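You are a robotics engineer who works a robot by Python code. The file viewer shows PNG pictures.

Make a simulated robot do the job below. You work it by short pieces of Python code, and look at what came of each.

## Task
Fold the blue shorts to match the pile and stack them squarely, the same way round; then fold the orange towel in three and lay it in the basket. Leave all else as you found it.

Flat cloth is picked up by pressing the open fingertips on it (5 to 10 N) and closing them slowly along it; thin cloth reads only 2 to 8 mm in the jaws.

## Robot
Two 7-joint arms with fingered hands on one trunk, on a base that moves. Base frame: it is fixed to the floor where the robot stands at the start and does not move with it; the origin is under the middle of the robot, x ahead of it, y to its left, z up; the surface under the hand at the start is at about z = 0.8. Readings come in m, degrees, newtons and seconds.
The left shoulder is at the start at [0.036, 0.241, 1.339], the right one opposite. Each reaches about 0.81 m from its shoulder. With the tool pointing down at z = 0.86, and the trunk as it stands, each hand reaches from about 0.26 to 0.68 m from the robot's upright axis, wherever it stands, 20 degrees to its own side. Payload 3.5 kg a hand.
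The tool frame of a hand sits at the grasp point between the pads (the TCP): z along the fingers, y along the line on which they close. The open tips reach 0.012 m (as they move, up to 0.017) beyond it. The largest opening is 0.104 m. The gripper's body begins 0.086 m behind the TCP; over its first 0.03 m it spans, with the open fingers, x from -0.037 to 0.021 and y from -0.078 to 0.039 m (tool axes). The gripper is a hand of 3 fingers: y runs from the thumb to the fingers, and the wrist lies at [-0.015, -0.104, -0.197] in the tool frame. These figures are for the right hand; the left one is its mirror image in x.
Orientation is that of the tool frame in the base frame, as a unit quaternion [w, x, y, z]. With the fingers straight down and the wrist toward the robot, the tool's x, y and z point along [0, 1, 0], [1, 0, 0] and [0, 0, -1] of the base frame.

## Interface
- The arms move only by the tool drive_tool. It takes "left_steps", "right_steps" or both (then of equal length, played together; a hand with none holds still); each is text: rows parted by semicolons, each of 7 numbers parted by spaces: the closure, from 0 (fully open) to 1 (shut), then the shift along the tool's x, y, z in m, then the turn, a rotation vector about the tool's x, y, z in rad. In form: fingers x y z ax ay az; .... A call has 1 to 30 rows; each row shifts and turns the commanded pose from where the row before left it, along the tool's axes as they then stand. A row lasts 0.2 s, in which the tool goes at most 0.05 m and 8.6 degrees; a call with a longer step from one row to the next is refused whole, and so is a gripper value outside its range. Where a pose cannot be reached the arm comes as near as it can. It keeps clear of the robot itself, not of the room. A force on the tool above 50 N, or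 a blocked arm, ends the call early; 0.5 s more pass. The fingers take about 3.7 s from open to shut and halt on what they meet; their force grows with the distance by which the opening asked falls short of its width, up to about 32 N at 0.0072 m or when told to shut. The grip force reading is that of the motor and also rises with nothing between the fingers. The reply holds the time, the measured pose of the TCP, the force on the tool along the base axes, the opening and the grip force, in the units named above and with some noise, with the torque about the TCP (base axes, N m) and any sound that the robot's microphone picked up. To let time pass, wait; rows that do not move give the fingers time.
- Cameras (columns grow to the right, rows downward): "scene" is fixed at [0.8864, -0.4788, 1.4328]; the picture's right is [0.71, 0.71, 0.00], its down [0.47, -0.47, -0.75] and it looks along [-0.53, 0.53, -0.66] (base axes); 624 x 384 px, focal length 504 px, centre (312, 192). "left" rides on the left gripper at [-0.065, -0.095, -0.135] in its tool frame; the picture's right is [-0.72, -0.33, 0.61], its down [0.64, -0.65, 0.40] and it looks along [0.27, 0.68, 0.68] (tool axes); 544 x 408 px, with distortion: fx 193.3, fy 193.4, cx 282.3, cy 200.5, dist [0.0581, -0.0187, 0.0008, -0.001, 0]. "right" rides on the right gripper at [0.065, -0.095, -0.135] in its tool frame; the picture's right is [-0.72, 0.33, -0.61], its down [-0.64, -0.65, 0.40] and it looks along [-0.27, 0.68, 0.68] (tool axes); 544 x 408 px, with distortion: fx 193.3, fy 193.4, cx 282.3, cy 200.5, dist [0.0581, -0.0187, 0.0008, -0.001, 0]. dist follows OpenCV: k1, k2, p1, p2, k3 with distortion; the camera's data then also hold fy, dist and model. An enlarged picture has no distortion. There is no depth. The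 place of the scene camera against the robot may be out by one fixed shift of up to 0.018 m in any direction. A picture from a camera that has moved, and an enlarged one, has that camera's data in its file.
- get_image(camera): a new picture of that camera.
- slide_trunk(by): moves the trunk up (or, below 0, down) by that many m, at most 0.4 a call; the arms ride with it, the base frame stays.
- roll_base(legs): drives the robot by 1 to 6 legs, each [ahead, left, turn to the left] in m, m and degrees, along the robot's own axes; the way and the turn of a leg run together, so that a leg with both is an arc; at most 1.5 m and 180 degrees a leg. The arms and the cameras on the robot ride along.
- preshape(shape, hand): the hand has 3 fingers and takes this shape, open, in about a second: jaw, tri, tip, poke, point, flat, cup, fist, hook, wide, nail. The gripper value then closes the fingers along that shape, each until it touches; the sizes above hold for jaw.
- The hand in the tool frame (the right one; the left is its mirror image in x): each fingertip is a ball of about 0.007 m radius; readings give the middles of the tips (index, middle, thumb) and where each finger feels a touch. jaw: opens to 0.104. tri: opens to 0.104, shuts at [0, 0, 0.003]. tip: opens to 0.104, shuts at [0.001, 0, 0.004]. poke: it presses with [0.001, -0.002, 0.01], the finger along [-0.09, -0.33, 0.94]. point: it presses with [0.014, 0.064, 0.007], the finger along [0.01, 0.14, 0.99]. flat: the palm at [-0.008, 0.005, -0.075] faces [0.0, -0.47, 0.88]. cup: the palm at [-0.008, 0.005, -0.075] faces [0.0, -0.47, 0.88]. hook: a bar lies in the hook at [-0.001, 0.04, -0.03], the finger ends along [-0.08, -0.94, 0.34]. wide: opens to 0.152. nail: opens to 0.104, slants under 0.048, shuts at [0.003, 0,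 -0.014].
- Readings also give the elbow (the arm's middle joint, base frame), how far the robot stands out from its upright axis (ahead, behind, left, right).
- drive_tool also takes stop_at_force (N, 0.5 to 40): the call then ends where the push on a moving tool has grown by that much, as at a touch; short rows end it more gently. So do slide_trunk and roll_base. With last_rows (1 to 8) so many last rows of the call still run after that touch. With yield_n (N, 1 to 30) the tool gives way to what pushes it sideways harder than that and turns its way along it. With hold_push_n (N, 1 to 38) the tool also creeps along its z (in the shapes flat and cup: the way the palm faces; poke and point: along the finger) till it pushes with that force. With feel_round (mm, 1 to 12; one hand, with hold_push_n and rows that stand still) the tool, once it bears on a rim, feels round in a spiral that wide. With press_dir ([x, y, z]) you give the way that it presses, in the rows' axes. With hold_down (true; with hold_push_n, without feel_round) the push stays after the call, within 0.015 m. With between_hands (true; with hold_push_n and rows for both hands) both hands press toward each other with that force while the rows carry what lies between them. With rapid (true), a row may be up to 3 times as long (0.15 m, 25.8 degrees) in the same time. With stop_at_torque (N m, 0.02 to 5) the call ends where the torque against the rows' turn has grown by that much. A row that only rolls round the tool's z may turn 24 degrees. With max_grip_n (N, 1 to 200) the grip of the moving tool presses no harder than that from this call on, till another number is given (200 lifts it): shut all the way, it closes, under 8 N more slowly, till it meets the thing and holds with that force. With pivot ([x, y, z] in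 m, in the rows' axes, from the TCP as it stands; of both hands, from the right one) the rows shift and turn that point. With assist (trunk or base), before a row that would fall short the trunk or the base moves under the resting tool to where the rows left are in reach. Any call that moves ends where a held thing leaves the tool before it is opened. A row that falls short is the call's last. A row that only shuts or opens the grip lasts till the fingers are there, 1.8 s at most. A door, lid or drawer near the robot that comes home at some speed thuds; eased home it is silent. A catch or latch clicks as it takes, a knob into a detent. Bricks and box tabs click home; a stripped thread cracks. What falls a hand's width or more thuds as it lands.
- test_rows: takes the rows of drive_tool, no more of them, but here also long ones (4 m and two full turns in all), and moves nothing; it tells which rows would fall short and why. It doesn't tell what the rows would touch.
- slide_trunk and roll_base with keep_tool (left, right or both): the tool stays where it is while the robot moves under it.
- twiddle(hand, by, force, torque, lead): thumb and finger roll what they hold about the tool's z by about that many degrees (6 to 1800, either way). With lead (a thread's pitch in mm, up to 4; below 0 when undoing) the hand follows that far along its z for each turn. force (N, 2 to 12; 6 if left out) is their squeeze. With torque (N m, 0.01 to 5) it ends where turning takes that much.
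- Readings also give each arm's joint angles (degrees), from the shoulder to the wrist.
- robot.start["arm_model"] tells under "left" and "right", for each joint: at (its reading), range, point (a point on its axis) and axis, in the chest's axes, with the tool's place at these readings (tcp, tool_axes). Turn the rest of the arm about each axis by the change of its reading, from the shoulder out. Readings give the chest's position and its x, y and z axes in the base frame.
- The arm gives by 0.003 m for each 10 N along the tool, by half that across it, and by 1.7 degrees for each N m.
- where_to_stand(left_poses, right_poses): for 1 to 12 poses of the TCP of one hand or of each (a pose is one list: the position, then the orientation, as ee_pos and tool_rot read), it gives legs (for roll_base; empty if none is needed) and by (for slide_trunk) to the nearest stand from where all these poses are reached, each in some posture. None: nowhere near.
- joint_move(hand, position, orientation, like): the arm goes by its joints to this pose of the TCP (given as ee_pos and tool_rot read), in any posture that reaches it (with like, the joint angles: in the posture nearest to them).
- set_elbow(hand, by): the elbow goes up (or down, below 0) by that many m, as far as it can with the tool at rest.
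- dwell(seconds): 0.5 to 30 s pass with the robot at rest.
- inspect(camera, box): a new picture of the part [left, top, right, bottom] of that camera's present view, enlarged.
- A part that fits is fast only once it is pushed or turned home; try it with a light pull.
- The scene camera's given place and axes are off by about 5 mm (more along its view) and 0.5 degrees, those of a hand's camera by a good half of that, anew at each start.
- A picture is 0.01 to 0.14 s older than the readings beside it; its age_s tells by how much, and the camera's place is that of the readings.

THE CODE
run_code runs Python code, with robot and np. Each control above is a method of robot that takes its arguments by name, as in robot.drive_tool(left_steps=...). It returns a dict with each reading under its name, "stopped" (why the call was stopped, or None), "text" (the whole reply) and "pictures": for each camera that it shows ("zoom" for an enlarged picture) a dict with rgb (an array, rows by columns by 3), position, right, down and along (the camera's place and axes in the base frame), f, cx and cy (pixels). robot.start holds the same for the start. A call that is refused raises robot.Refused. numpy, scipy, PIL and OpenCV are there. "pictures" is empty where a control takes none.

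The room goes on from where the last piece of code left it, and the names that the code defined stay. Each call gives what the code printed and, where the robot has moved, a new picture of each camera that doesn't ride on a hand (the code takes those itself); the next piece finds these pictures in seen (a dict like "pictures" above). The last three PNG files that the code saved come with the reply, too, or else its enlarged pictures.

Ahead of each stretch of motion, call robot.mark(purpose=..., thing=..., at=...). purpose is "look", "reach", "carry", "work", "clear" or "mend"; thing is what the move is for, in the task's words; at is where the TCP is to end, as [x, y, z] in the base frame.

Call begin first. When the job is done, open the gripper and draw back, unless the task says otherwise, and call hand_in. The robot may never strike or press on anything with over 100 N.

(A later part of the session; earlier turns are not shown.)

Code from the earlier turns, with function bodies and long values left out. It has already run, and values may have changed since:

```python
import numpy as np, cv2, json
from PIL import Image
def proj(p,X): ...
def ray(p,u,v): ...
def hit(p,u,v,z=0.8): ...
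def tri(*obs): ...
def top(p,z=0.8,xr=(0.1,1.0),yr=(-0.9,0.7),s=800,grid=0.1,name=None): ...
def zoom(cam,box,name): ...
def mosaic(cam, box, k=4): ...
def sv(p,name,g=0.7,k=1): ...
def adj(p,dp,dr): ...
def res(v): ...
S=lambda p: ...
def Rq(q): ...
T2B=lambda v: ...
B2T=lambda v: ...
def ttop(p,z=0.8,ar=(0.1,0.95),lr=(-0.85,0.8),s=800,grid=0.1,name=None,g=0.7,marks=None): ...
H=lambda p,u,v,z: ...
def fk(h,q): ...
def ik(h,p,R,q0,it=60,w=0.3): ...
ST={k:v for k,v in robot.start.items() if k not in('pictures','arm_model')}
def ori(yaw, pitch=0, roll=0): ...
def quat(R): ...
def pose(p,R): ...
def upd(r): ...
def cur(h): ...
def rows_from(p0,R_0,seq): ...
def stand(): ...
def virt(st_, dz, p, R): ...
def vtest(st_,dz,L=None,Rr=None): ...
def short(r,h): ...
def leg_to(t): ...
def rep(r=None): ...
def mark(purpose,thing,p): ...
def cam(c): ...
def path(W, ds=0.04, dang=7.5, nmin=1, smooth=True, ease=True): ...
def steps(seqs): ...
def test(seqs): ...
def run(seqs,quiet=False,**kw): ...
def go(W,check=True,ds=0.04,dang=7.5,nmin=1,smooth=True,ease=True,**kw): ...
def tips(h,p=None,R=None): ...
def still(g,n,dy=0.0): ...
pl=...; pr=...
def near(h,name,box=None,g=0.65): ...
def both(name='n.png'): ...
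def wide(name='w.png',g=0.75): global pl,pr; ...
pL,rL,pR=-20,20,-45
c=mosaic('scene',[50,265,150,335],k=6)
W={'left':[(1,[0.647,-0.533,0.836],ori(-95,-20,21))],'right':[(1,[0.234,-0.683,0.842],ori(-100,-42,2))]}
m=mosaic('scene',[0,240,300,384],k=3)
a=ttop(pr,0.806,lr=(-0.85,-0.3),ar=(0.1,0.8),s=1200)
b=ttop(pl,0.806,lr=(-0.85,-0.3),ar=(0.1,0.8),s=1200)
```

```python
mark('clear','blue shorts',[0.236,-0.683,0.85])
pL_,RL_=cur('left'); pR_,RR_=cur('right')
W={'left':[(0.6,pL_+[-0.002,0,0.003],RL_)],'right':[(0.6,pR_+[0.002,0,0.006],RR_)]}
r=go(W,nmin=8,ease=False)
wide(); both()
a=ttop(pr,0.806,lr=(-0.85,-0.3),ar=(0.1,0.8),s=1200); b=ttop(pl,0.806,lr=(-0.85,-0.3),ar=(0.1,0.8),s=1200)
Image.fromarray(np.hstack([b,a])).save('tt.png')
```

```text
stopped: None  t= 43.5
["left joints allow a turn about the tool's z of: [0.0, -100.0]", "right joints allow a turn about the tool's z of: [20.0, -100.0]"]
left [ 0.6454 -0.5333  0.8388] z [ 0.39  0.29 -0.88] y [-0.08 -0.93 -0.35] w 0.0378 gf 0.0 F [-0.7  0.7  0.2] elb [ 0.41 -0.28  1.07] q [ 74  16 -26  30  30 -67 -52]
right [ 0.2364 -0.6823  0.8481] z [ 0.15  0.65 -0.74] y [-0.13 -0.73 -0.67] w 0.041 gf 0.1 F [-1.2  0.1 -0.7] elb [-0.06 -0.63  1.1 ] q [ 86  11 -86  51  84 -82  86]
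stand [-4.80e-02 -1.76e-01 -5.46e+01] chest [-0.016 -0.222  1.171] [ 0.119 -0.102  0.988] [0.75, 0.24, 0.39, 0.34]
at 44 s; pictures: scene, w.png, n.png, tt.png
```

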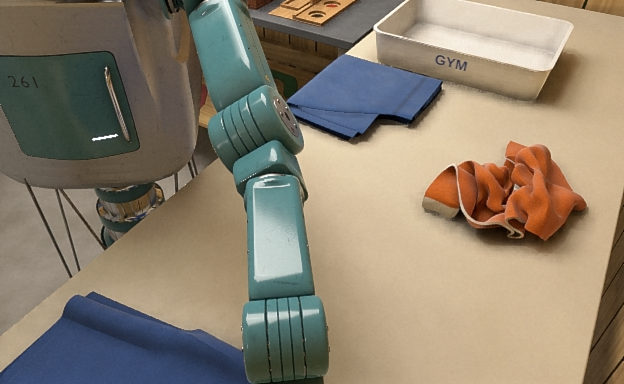

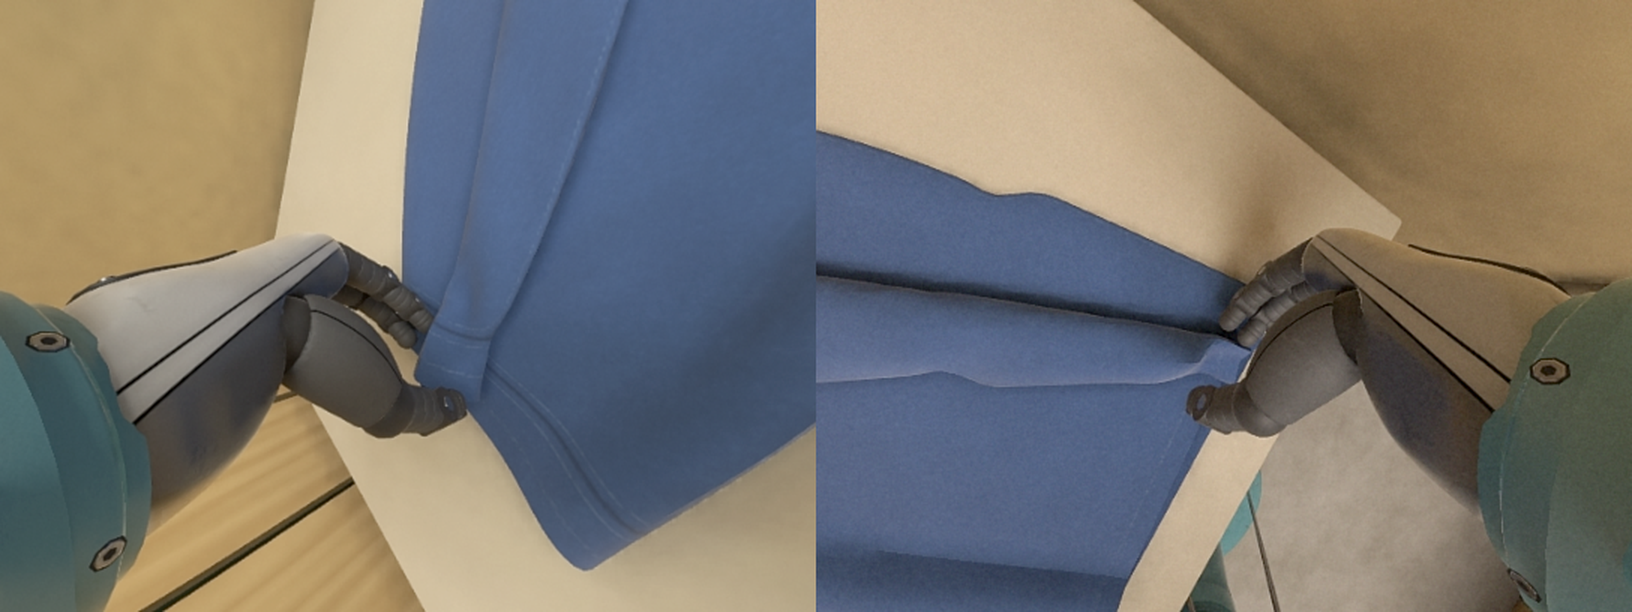

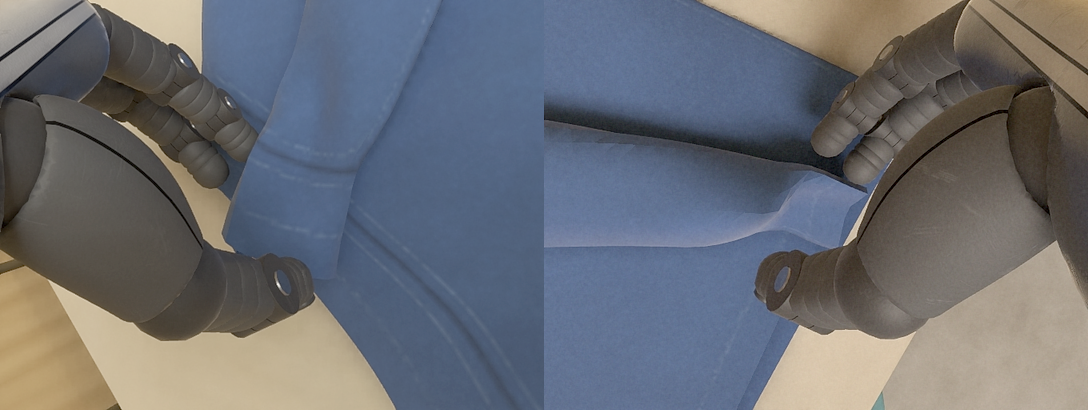

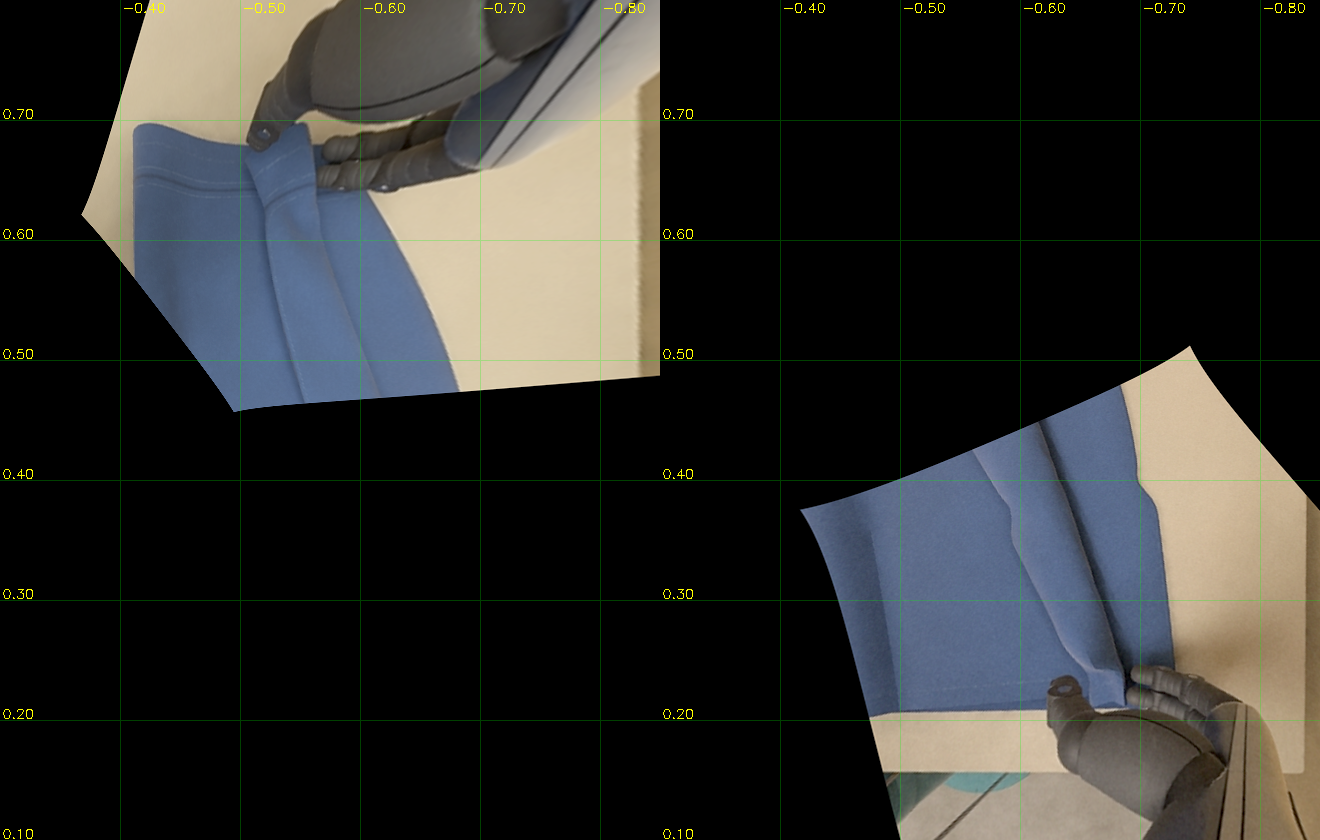

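```python
a=mosaic('right',[190,180,330,300],k=6); sv(a,'a.png',0.5)
b=mosaic('left',[250,150,380,300],k=6); sv(b,'b.png',0.5)
print(tips('left').round(3),tips('right').round(3))
print(B2T(pl['position']).round(3),B2T(pr['position']).round(3))
print(r['text'])
```

```text
[[ 0.64  -0.557  0.823]
 [ 0.655 -0.561  0.829]
 [ 0.649 -0.506  0.846]] [[ 0.239 -0.702  0.826]
 [ 0.222 -0.698  0.826]
 [ 0.24  -0.66   0.865]]
[ 0.542 -0.47   0.967] [ 0.292 -0.715  1.014]
time: 43.5
left_ee_pos: [0.7565, -0.3587, 0.8388]
left_tool_rot: [-0.186, 0.967, 0.045, 0.166]
left_ft_force: [-0.8, 0.5, 0.2]
left_wrist_torque: [-0.06, -0.15, -0.02]
left_width: 0.0378
left_finger_force: 0.0
left_shape: jaw
left_fingertips: [[-0.0056, 0.0281, 0.0047], [0.0115, 0.0288, 0.0041], [0.0003, -0.0284, 0.0027]]
left_joint angles: [74.1, 16.4, -26.3, 30.2, 30.2, -67.0, -52.5]
left_elbow: [0.468, -0.172, 1.068]
right_ee_pos: [0.3966, -0.6035, 0.8481]
right_tool_rot: [-0.359, 0.933, 0.029, 0.005]
right_ft_force: [-1.2, -0.2, -0.7]
right_wrist_torque: [0.03, -0.18, -0.07]
right_width: 0.041
right_finger_force: 0.1
right_shape: jaw
right_fingertips: [[0.0058, 0.0282, 0.004], [-0.0113, 0.0277, 0.0038], [-0.0008, -0.0285, 0.0024]]
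right_joint angles: [85.9, 11.1, -85.6, 50.9, 84.0, -82.0, 85.9]
right_elbow: [0.102, -0.628, 1.1019]
left joints allow a turn about the tool's z of: [0.0, -100.0]
right joints allow a turn about the tool's z of: [20.0, -100.0]
trunk travel left (down, up): [-0.265, 0.489]
robot x, y, heading: [-0.0037, -0.1824, -40.4]
stands out: [0.75, 0.24, 0.39, 0.34]
chest position: [0.0392, -0.2188, 1.1712]
chest axes: [[0.7514, -0.6409, -0.1569], [0.6489, 0.7609, 0.0], [0.1194, -0.1018, 0.9876]]
at 44 s; pictures: a.png, b.png
```

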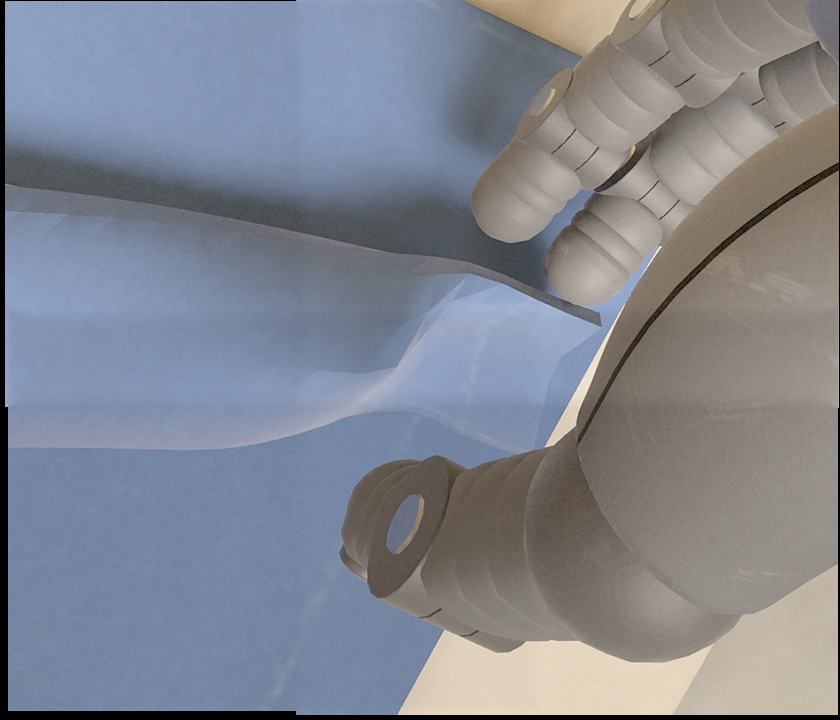

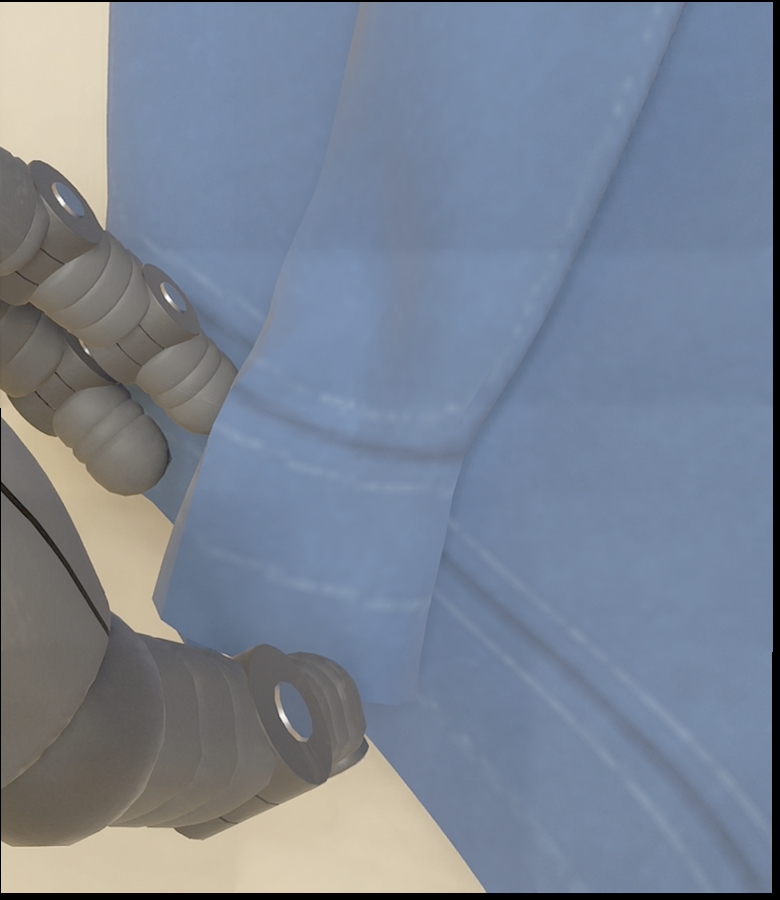

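```python
pl1,pr1=pl,pr; A1,B1=a,b
def tcp_for(h,k,pt,R,tipv=None):
    t=np.array(tipv if tipv is not None else ST[h+'_fingertips'][k]); return np.array(pt)-R@t
mark('mend','blue shorts',[0.25,-0.64,0.845])
OL=ori(-85,25,12); OR=ori(-80,25,0)
th=[0,-0.034,0.003]
W={'left':[(0.5,[0.65,-0.53,0.868],ori(-90,3,16)),(0.47,tcp_for('left',2,[0.652,-0.480,0.836],OL,th),OL)],
   'right':[(0.5,[0.243,-0.665,0.865],ori(-90,-8,0)),(0.47,tcp_for('right',2,[0.255,-0.60,0.832],OR,th),OR)]}
r=go(W)
print(tips('left').round(3),tips('right').round(3))
wide()
A2=mosaic('right',[170,130,350,320],k=5); sv(A2,'a.png',0.5)
B2=mosaic('left',[230,130,400,320],k=5); sv(B2,'b.png',0.5)
```

```text
stopped: None  t= 46.0
["left joints allow a turn about the tool's z of: [50.0, -160.0]", "right joints allow a turn about the tool's z of: [70.0, -100.0]"]
left [ 0.654  -0.5092  0.8536] z [ 0.24 -0.4  -0.88] y [ 0.08 -0.9   0.43] w 0.0537 gf 0.0 F [-1.4 -0.6  1.2] elb [ 0.4  -0.15  0.96] q [ 41  27   2  67  60 -49 -55]
right [ 0.2603 -0.6298  0.8499] z [ 0.07 -0.41 -0.91] y [ 0.16 -0.89  0.42] w 0.0537 gf 0.1 F [-0.  -0.5 -0.1] elb [ 0.   -0.59  1.11] q [  90   -3 -116   87   30 -100  127]
stand [-4.80e-02 -1.76e-01 -5.46e+01] chest [-0.016 -0.222  1.172] [ 0.119 -0.101  0.988] [0.73, 0.24, 0.5, 0.3]
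[[ 0.652 -0.542  0.864]
 [ 0.669 -0.54   0.867]
 [ 0.652 -0.479  0.836]] [[ 0.271 -0.661  0.861]
 [ 0.255 -0.663  0.861]
 [ 0.255 -0.599  0.833]]
at 46 s; pictures: scene, w.png, a.png, b.png
```

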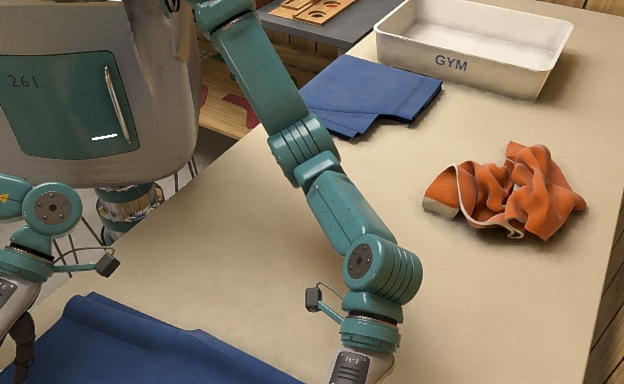

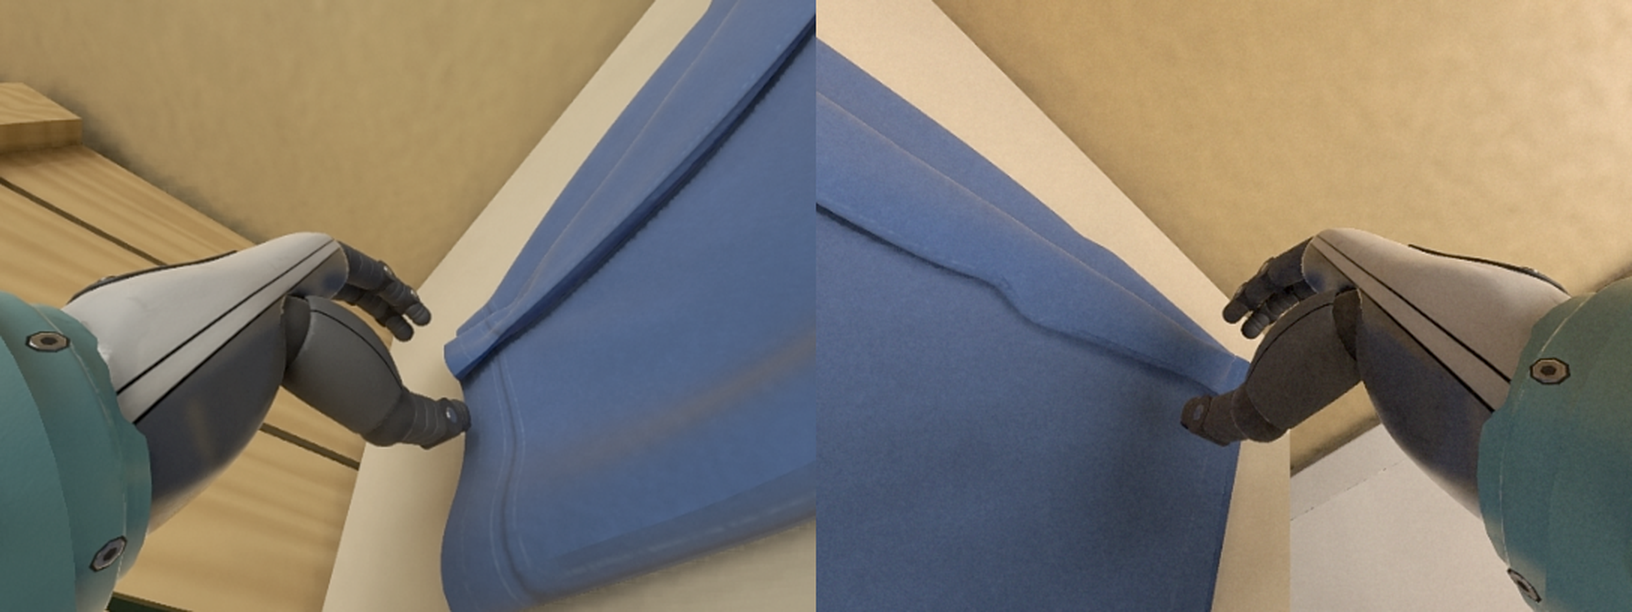

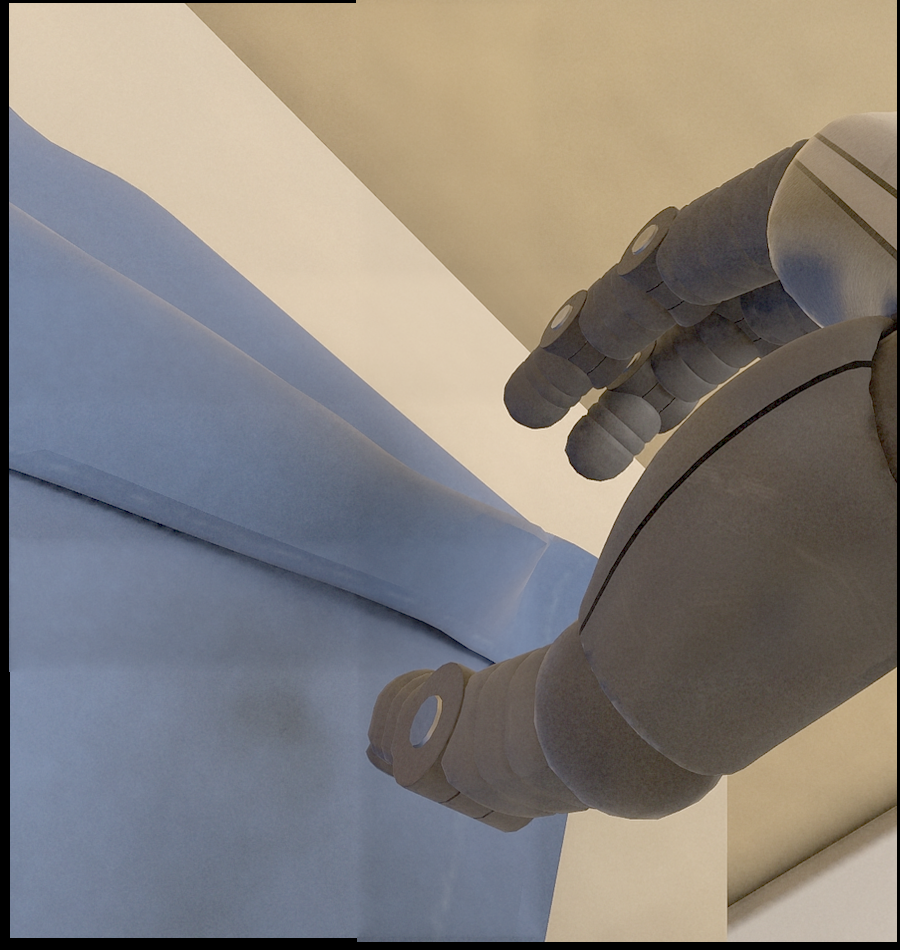

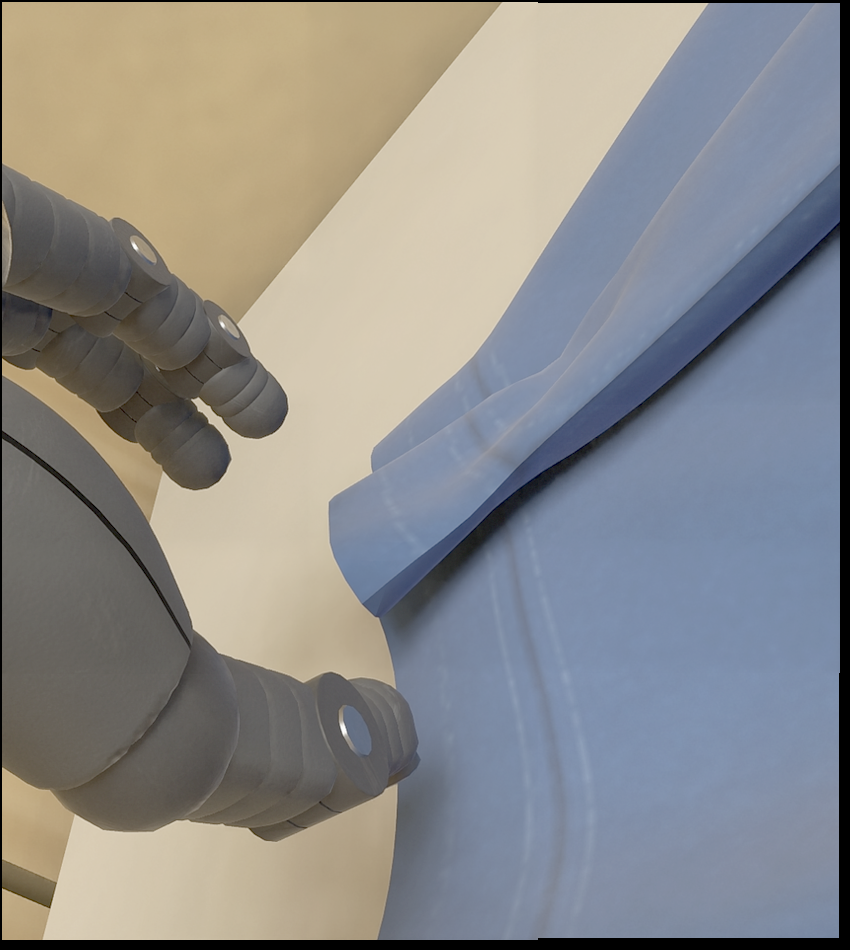

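```python
def T3(*o):
    X,e=tri(*o); print(B2T(X).round(4),e); return B2T(X)
T3((B1,418,703),(B2,378,615))
T3((B1,466,452),(B2,515,466))
T3((B1,153,598),(B2,330,502))
T3((A1,468,265),(A2,548,540))
# notch of the strip in the wide views
T3((pr1,(945-816)/1.5,372/1.5),(pr,(1008-816)/1.5,285/1.5))
T3((pr1,(1000-816)/1.5,196/1.5),(pr,(1075-816)/1.5,231/1.5))
a=ttop(pr,0.812,lr=(-0.85,-0.3),ar=(0.1,0.8),s=1200); b=ttop(pl,0.812,lr=(-0.85,-0.3),ar=(0.1,0.8),s=1200)
Image.fromarray(np.hstack([b,a])).save('tt.png')
```

```text
[ 0.6454 -0.4956  0.8371] [array([-8.4, 16. ]), array([13.2, -5.3])]
[ 0.6153 -0.5114  0.8312] [array([-10. ,  16.7]), array([14. , -7.1])]
[ 0.6642 -0.5379  0.8382] [array([ 4.7, -6.7]), array([-5.7,  1.7])]
[ 0.2442 -0.6877  0.8226] [array([-1.1, -0.9]), array([0.9, 0.5])]
[ 0.369  -0.5969  0.8145] [array([2.9, 0.3]), array([-1.6, -2.3])]
[ 0.4038 -0.6976  0.7972] [array([-4.4, -1.7]), array([1.5, 2.4])]
at 46 s; pictures: tt.png
```

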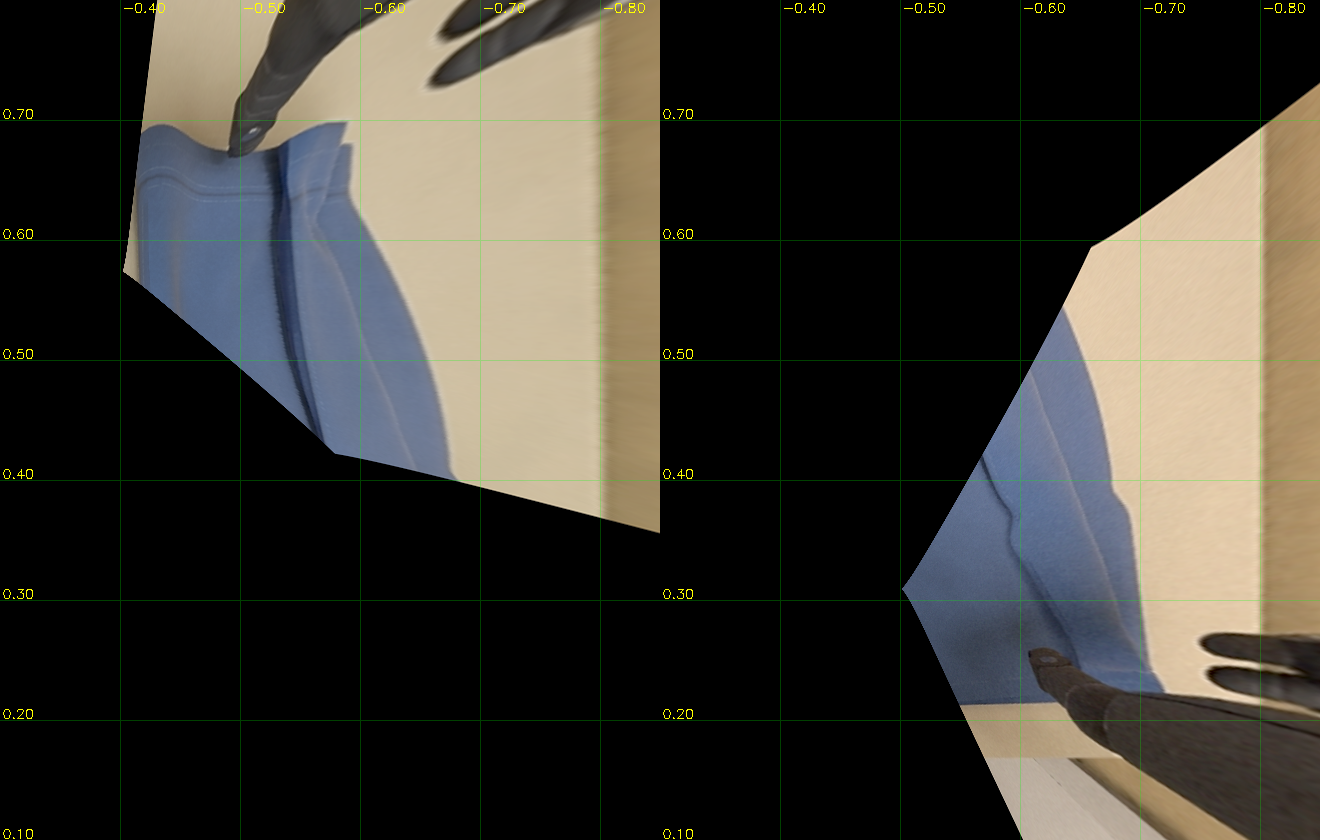

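```python
mark('mend','blue shorts',[0.275,-0.77,0.83])
thL=ST['left_fingertips'][2]; thR=ST['right_fingertips'][2]
OL2=ori(-80,30,14); OR2=ori(-80,25,0)
W={'left':[(0.47,tcp_for('left',2,[0.645,-0.492,0.820],OL,thL),OL),(0.47,tcp_for('left',2,[0.642,-0.55,0.819],OL2,thL),OL2),(0.47,tcp_for('left',2,[0.64,-0.615,0.821],OL2,thL),OL2)],
   'right':[(0.47,tcp_for('right',2,[0.272,-0.608,0.8135],OR,thR),OR),(0.47,tcp_for('right',2,[0.275,-0.67,0.8125],OR2,thR),OR2),(0.47,tcp_for('right',2,[0.278,-0.735,0.8125],OR2,thR),OR2)]}
r=go(W,ds=0.014)
print(tips('left').round(3),tips('right').round(3))
wide()
a=ttop(pr,0.806,lr=(-0.85,-0.3),ar=(0.1,0.8),s=1200); b=ttop(pl,0.806,lr=(-0.85,-0.3),ar=(0.1,0.8),s=1200)
Image.fromarray(np.hstack([b,a])).save('tt.png')
```

```text
stopped: None  t= 49.0
["left joints allow a turn about the tool's z of: [0.0, -40.0]", "right joints allow a turn about the tool's z of: [30.0, -80.0]"]
left [ 0.6435 -0.6424  0.8398] z [ 0.33 -0.43 -0.84] y [ 0.15 -0.86  0.5 ] w 0.0543 gf 0.1 F [-1.6  0.4  1.5] elb [ 0.39 -0.27  1.01] q [ 61  12  -3  33  58 -27 -66]
right [ 0.2829 -0.7641  0.8302] z [ 0.07 -0.42 -0.91] y [ 0.16 -0.89  0.42] w 0.054 gf 0.1 F [0.7 1.9 2.4] elb [-0.02 -0.6   1.08] q [  83    2 -108   61   20  -78  110]
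stand [-4.80e-02 -1.76e-01 -5.46e+01] chest [-0.016 -0.221  1.172] [ 0.119 -0.101  0.988] [0.83, 0.24, 0.4, 0.3]
[[ 0.644 -0.675  0.852]
 [ 0.661 -0.67   0.856]
 [ 0.639 -0.614  0.82 ]] [[ 0.294 -0.795  0.841]
 [ 0.277 -0.797  0.841]
 [ 0.277 -0.735  0.813]]
at 49 s; pictures: scene, w.png, tt.png
```

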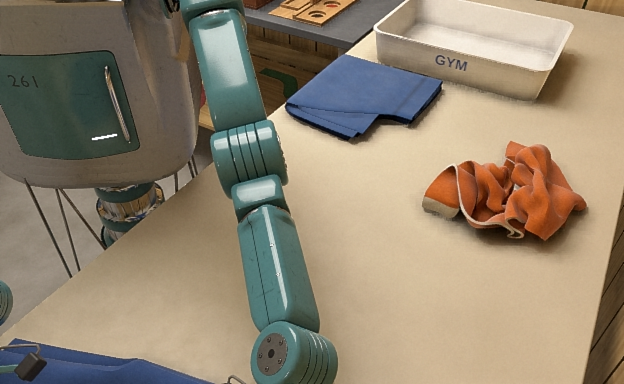

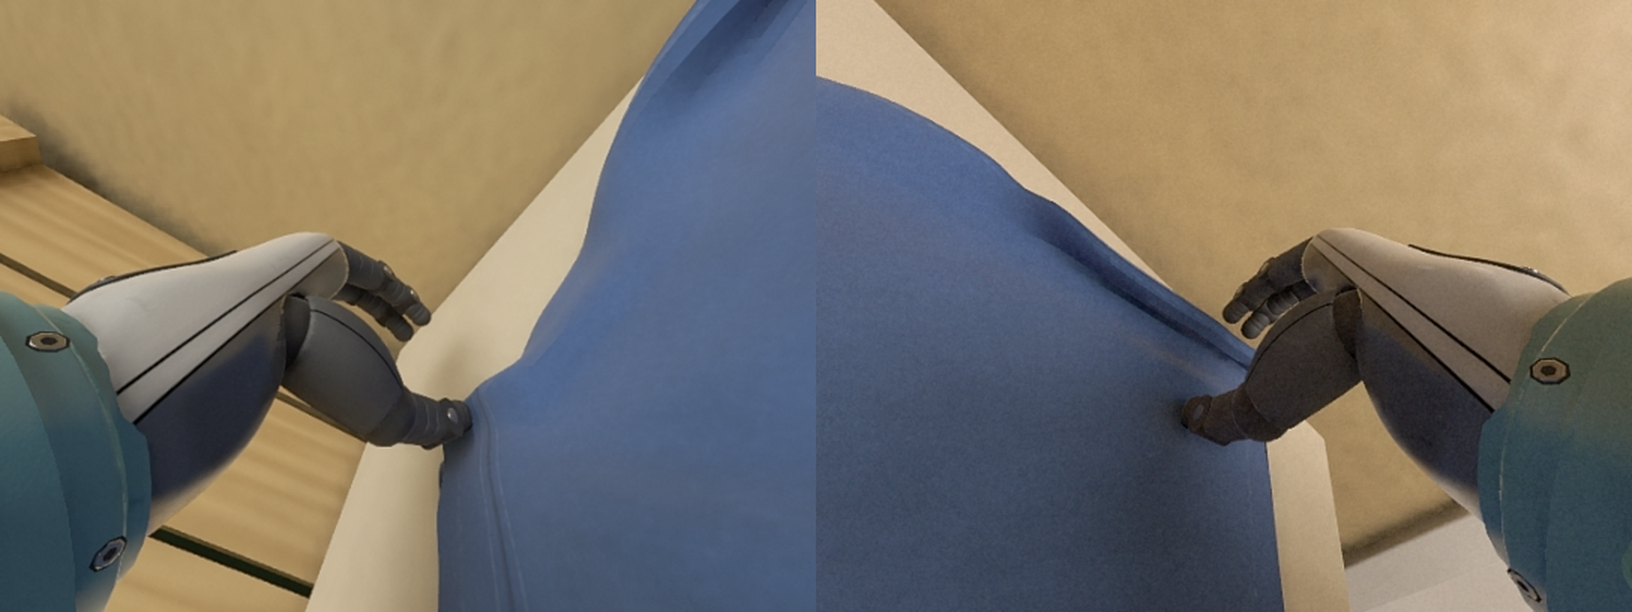

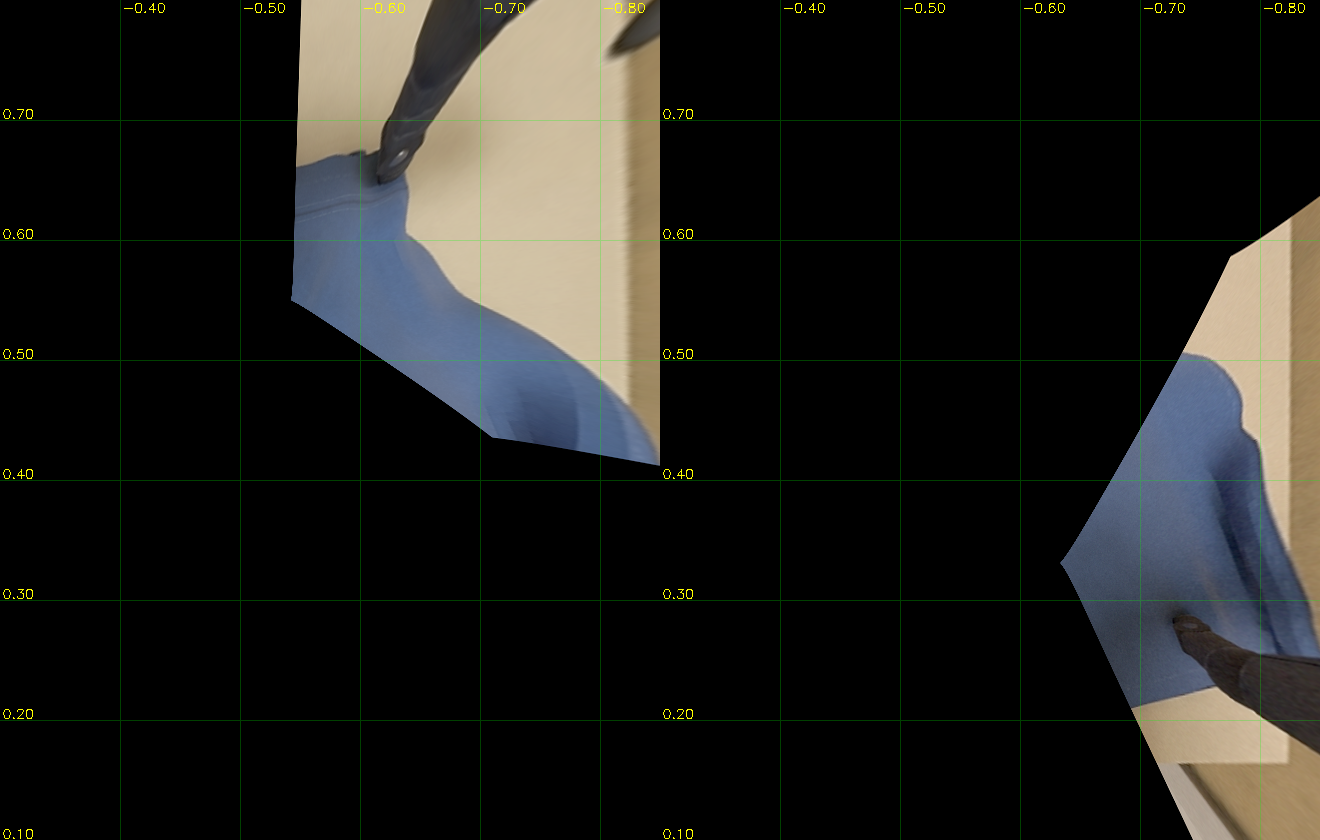

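```python
m=mosaic('scene',[0,270,260,384],k=4); sv(m,'m.png',0.5)
A3=mosaic('right',[0,20,350,408],k=2.5); sv(A3,'a.png',0.5)
B3=mosaic('left',[240,0,544,408],k=2.5); sv(B3,'b.png',0.5)
print(H(S(m),15*4,68*4,0.803))
print(r['text'])
```

```text
[ 0.1721 -0.5625  0.803 ]
time: 49.0
left_ee_pos: [0.7814, -0.4649, 0.8398]
left_tool_rot: [0.224, 0.931, 0.231, 0.171]
left_ft_force: [-1.7, 0.0, 1.5]
left_wrist_torque: [0.18, 0.03, 0.09]
left_width: 0.0543
left_finger_force: 0.1
left_shape: jaw
left_fingertips: [[-0.0057, 0.0342, 0.0037], [0.0117, 0.0343, 0.004], [-0.0003, -0.0346, 0.0032]]
left_joint angles: [60.7, 11.7, -3.0, 33.3, 57.8, -26.9, -66.5]
left_elbow: [0.439, -0.165, 1.008]
right_ee_pos: [0.4617, -0.6714, 0.8302]
right_tool_rot: [0.211, 0.955, 0.204, 0.046]
right_ft_force: [0.2, 2.0, 2.4]
right_wrist_torque: [0.1, 0.08, -0.04]
right_width: 0.054
right_finger_force: 0.1
right_shape: jaw
right_fingertips: [[0.0053, 0.0339, 0.0034], [-0.0114, 0.0335, 0.0034], [-0.0007, -0.0346, 0.0033]]
right_joint angles: [83.2, 1.6, -108.0, 61.2, 19.9, -78.1, 110.5]
right_elbow: [0.13, -0.587, 1.078]
left joints allow a turn about the tool's z of: [0.0, -40.0]
right joints allow a turn about the tool's z of: [30.0, -80.0]
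trunk travel left (down, up): [-0.265, 0.489]
robot x, y, heading: [-0.0037, -0.1824, -40.4]
stands out: [0.83, 0.24, 0.4, 0.3]
chest position: [0.0388, -0.2185, 1.172]
chest axes: [[0.7516, -0.6409, -0.156], [0.6489, 0.7609, 0.0], [0.1187, -0.1012, 0.9878]]
at 50 s; pictures: m.png, a.png, b.png
```

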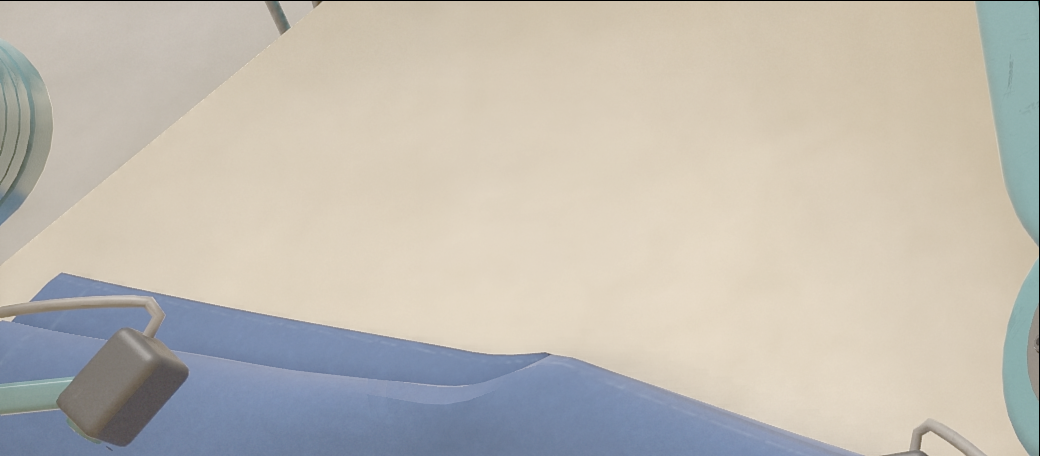

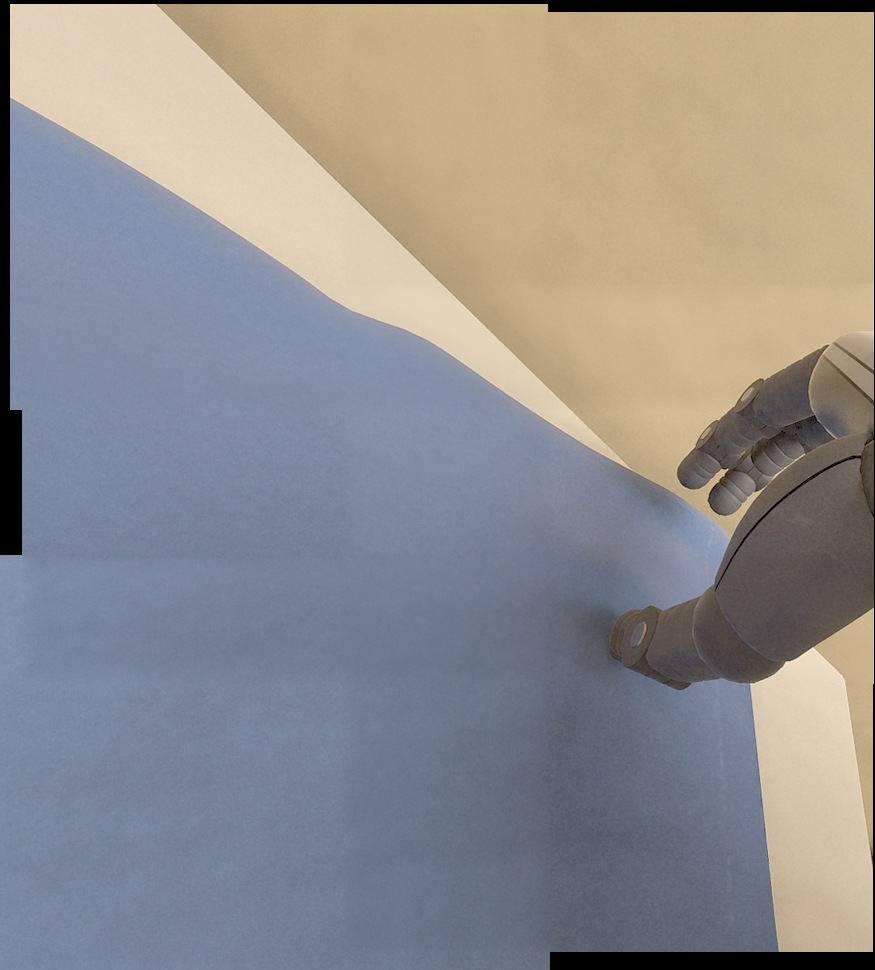

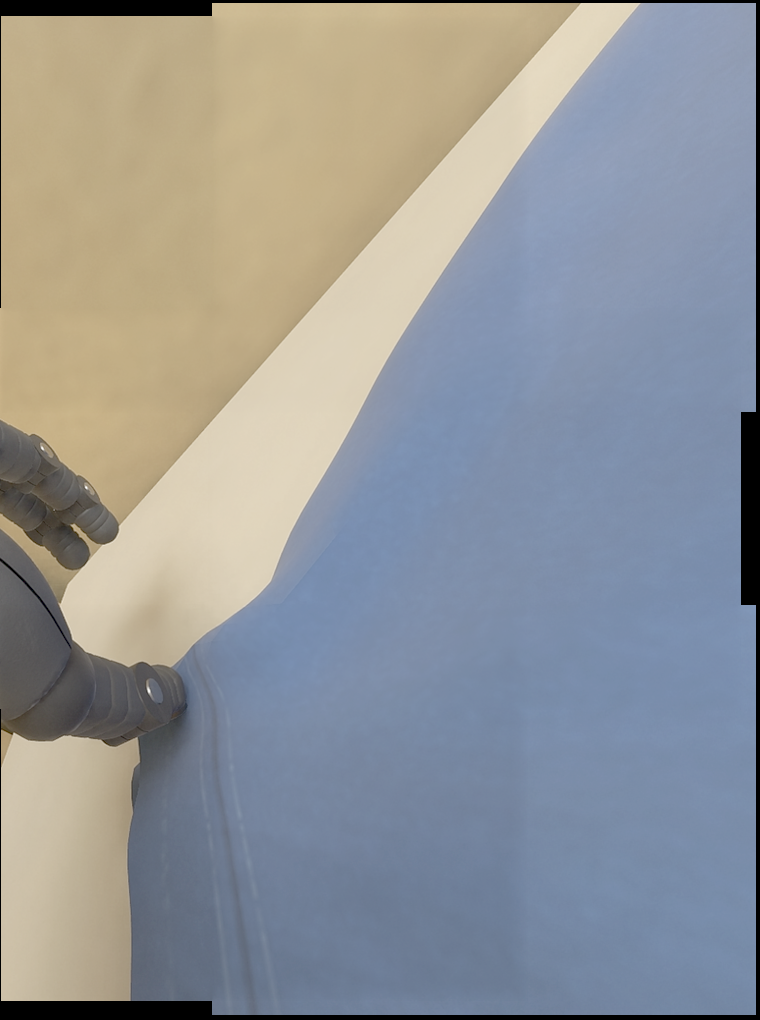

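```python
mark('clear','blue shorts',[0.27,-0.60,0.95])
pL_,RL_=cur('left'); pR_,RR_=cur('right')
W={'left':[(0.47,pL_+[0,0.003,0.03],RL_),(0.47,[0.60,-0.50,0.94],ori(-75,5,8))],'right':[(0.47,pR_+[0,0.003,0.03],RR_),(0.47,[0.25,-0.60,0.96],ori(-70,0,0))]}
r=go(W)
robot.dwell(seconds=0.5)
wide()
a=ttop(pr,0.806,lr=(-0.9,-0.35),ar=(0.1,0.8),s=1200); b=ttop(pl,0.806,lr=(-0.9,-0.35),ar=(0.1,0.8),s=1200)
Image.fromarray(np.hstack([b,a])).save('tt.png')
```

```text
stopped: None  t= 51.5
["left joints allow a turn about the tool's z of: [60.0, -140.0]", "right joints allow a turn about the tool's z of: [90.0, -170.0]"]
left [ 0.601  -0.5002  0.9408] z [ 0.15 -0.05 -0.99] y [ 0.26 -0.96  0.09] w 0.0543 gf 0.1 F [-0.  -0.1  0.2] elb [ 0.41 -0.19  0.99] q [ 51  26  -4  85  33 -83 -19]
right [ 0.2496 -0.6003  0.9591] z [ 0. -0. -1.] y [ 0.35 -0.94  0.  ] w 0.0559 gf 0.0 F [ 0.5 -0.4 -0.3] elb [-0.05 -0.64  1.16] q [ 97  10 -90  99  52 -98 101]
stand [-4.80e-02 -1.76e-01 -5.46e+01] chest [-0.016 -0.222  1.172] [ 0.119 -0.102  0.988] [0.71, 0.24, 0.43, 0.32]
at 52 s; pictures: scene, w.png, tt.png
```

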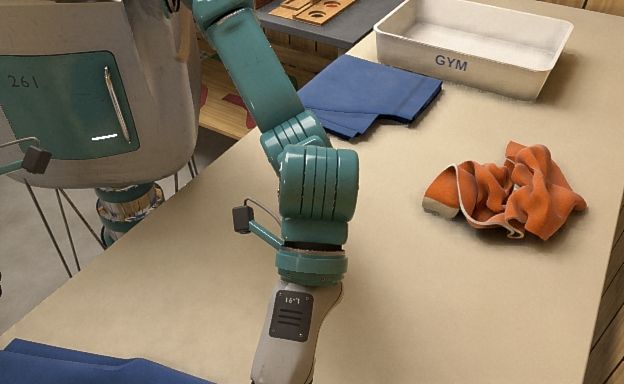

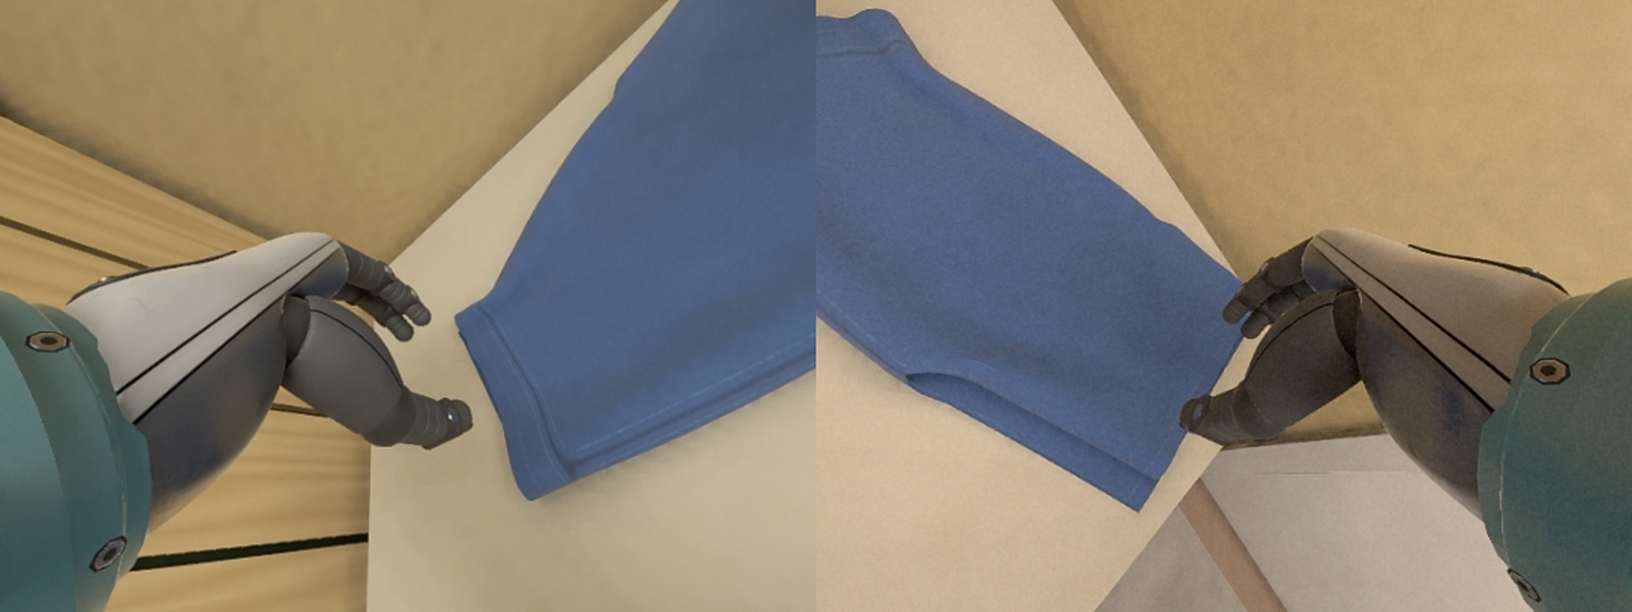

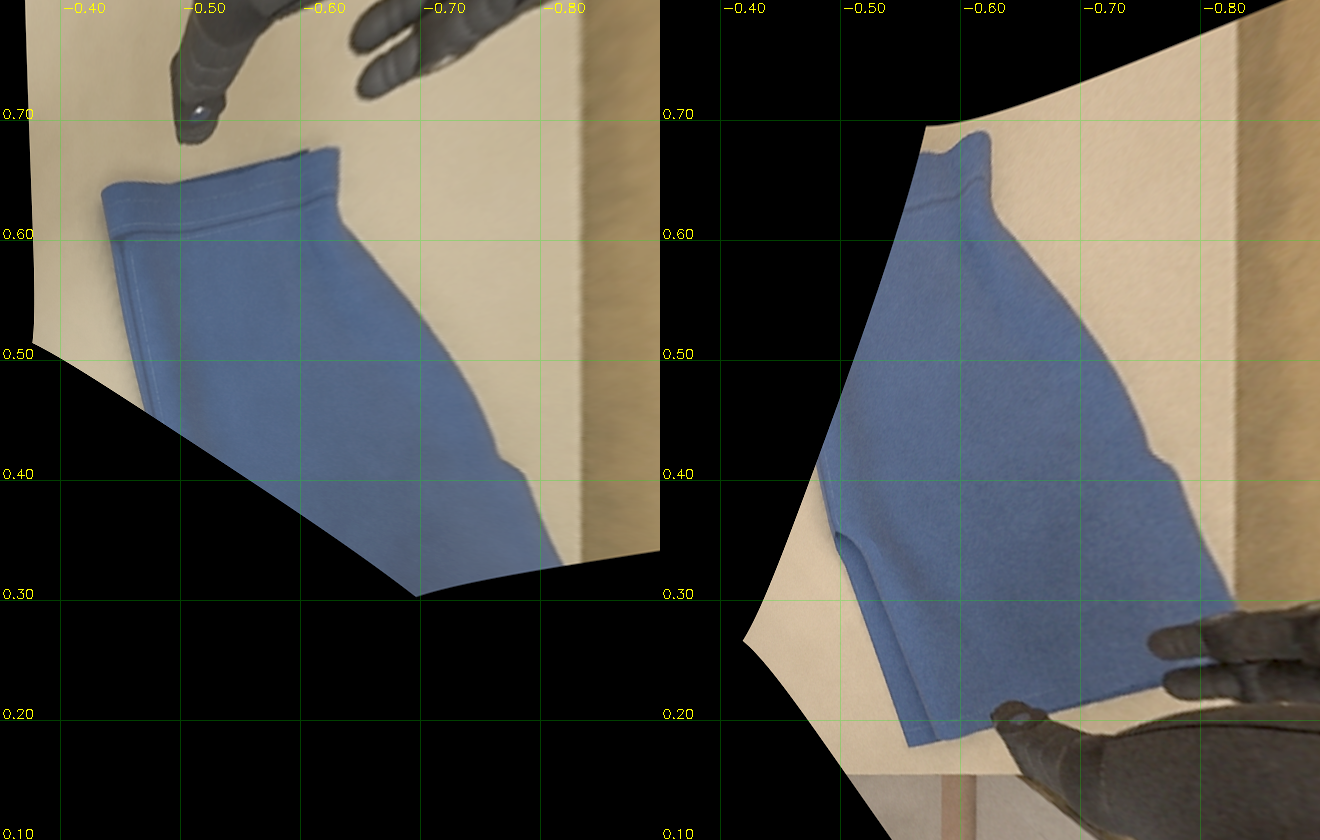

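```python
A4=mosaic('right',[0,0,300,360],k=3); sv(A4,'a.png',0.5)
B4=mosaic('left',[290,0,544,350],k=3); sv(B4,'b.png',0.5)
a=ttop(A4,0.806,lr=(-0.9,-0.4),ar=(0.15,0.72),s=1500,g=0.5); b=ttop(B4,0.806,lr=(-0.9,-0.4),ar=(0.15,0.72),s=1500,g=0.5)
Image.fromarray(np.hstack([b,a])).save('tt.png')
```

```text
at 52 s; pictures: a.png, b.png, tt.png
```

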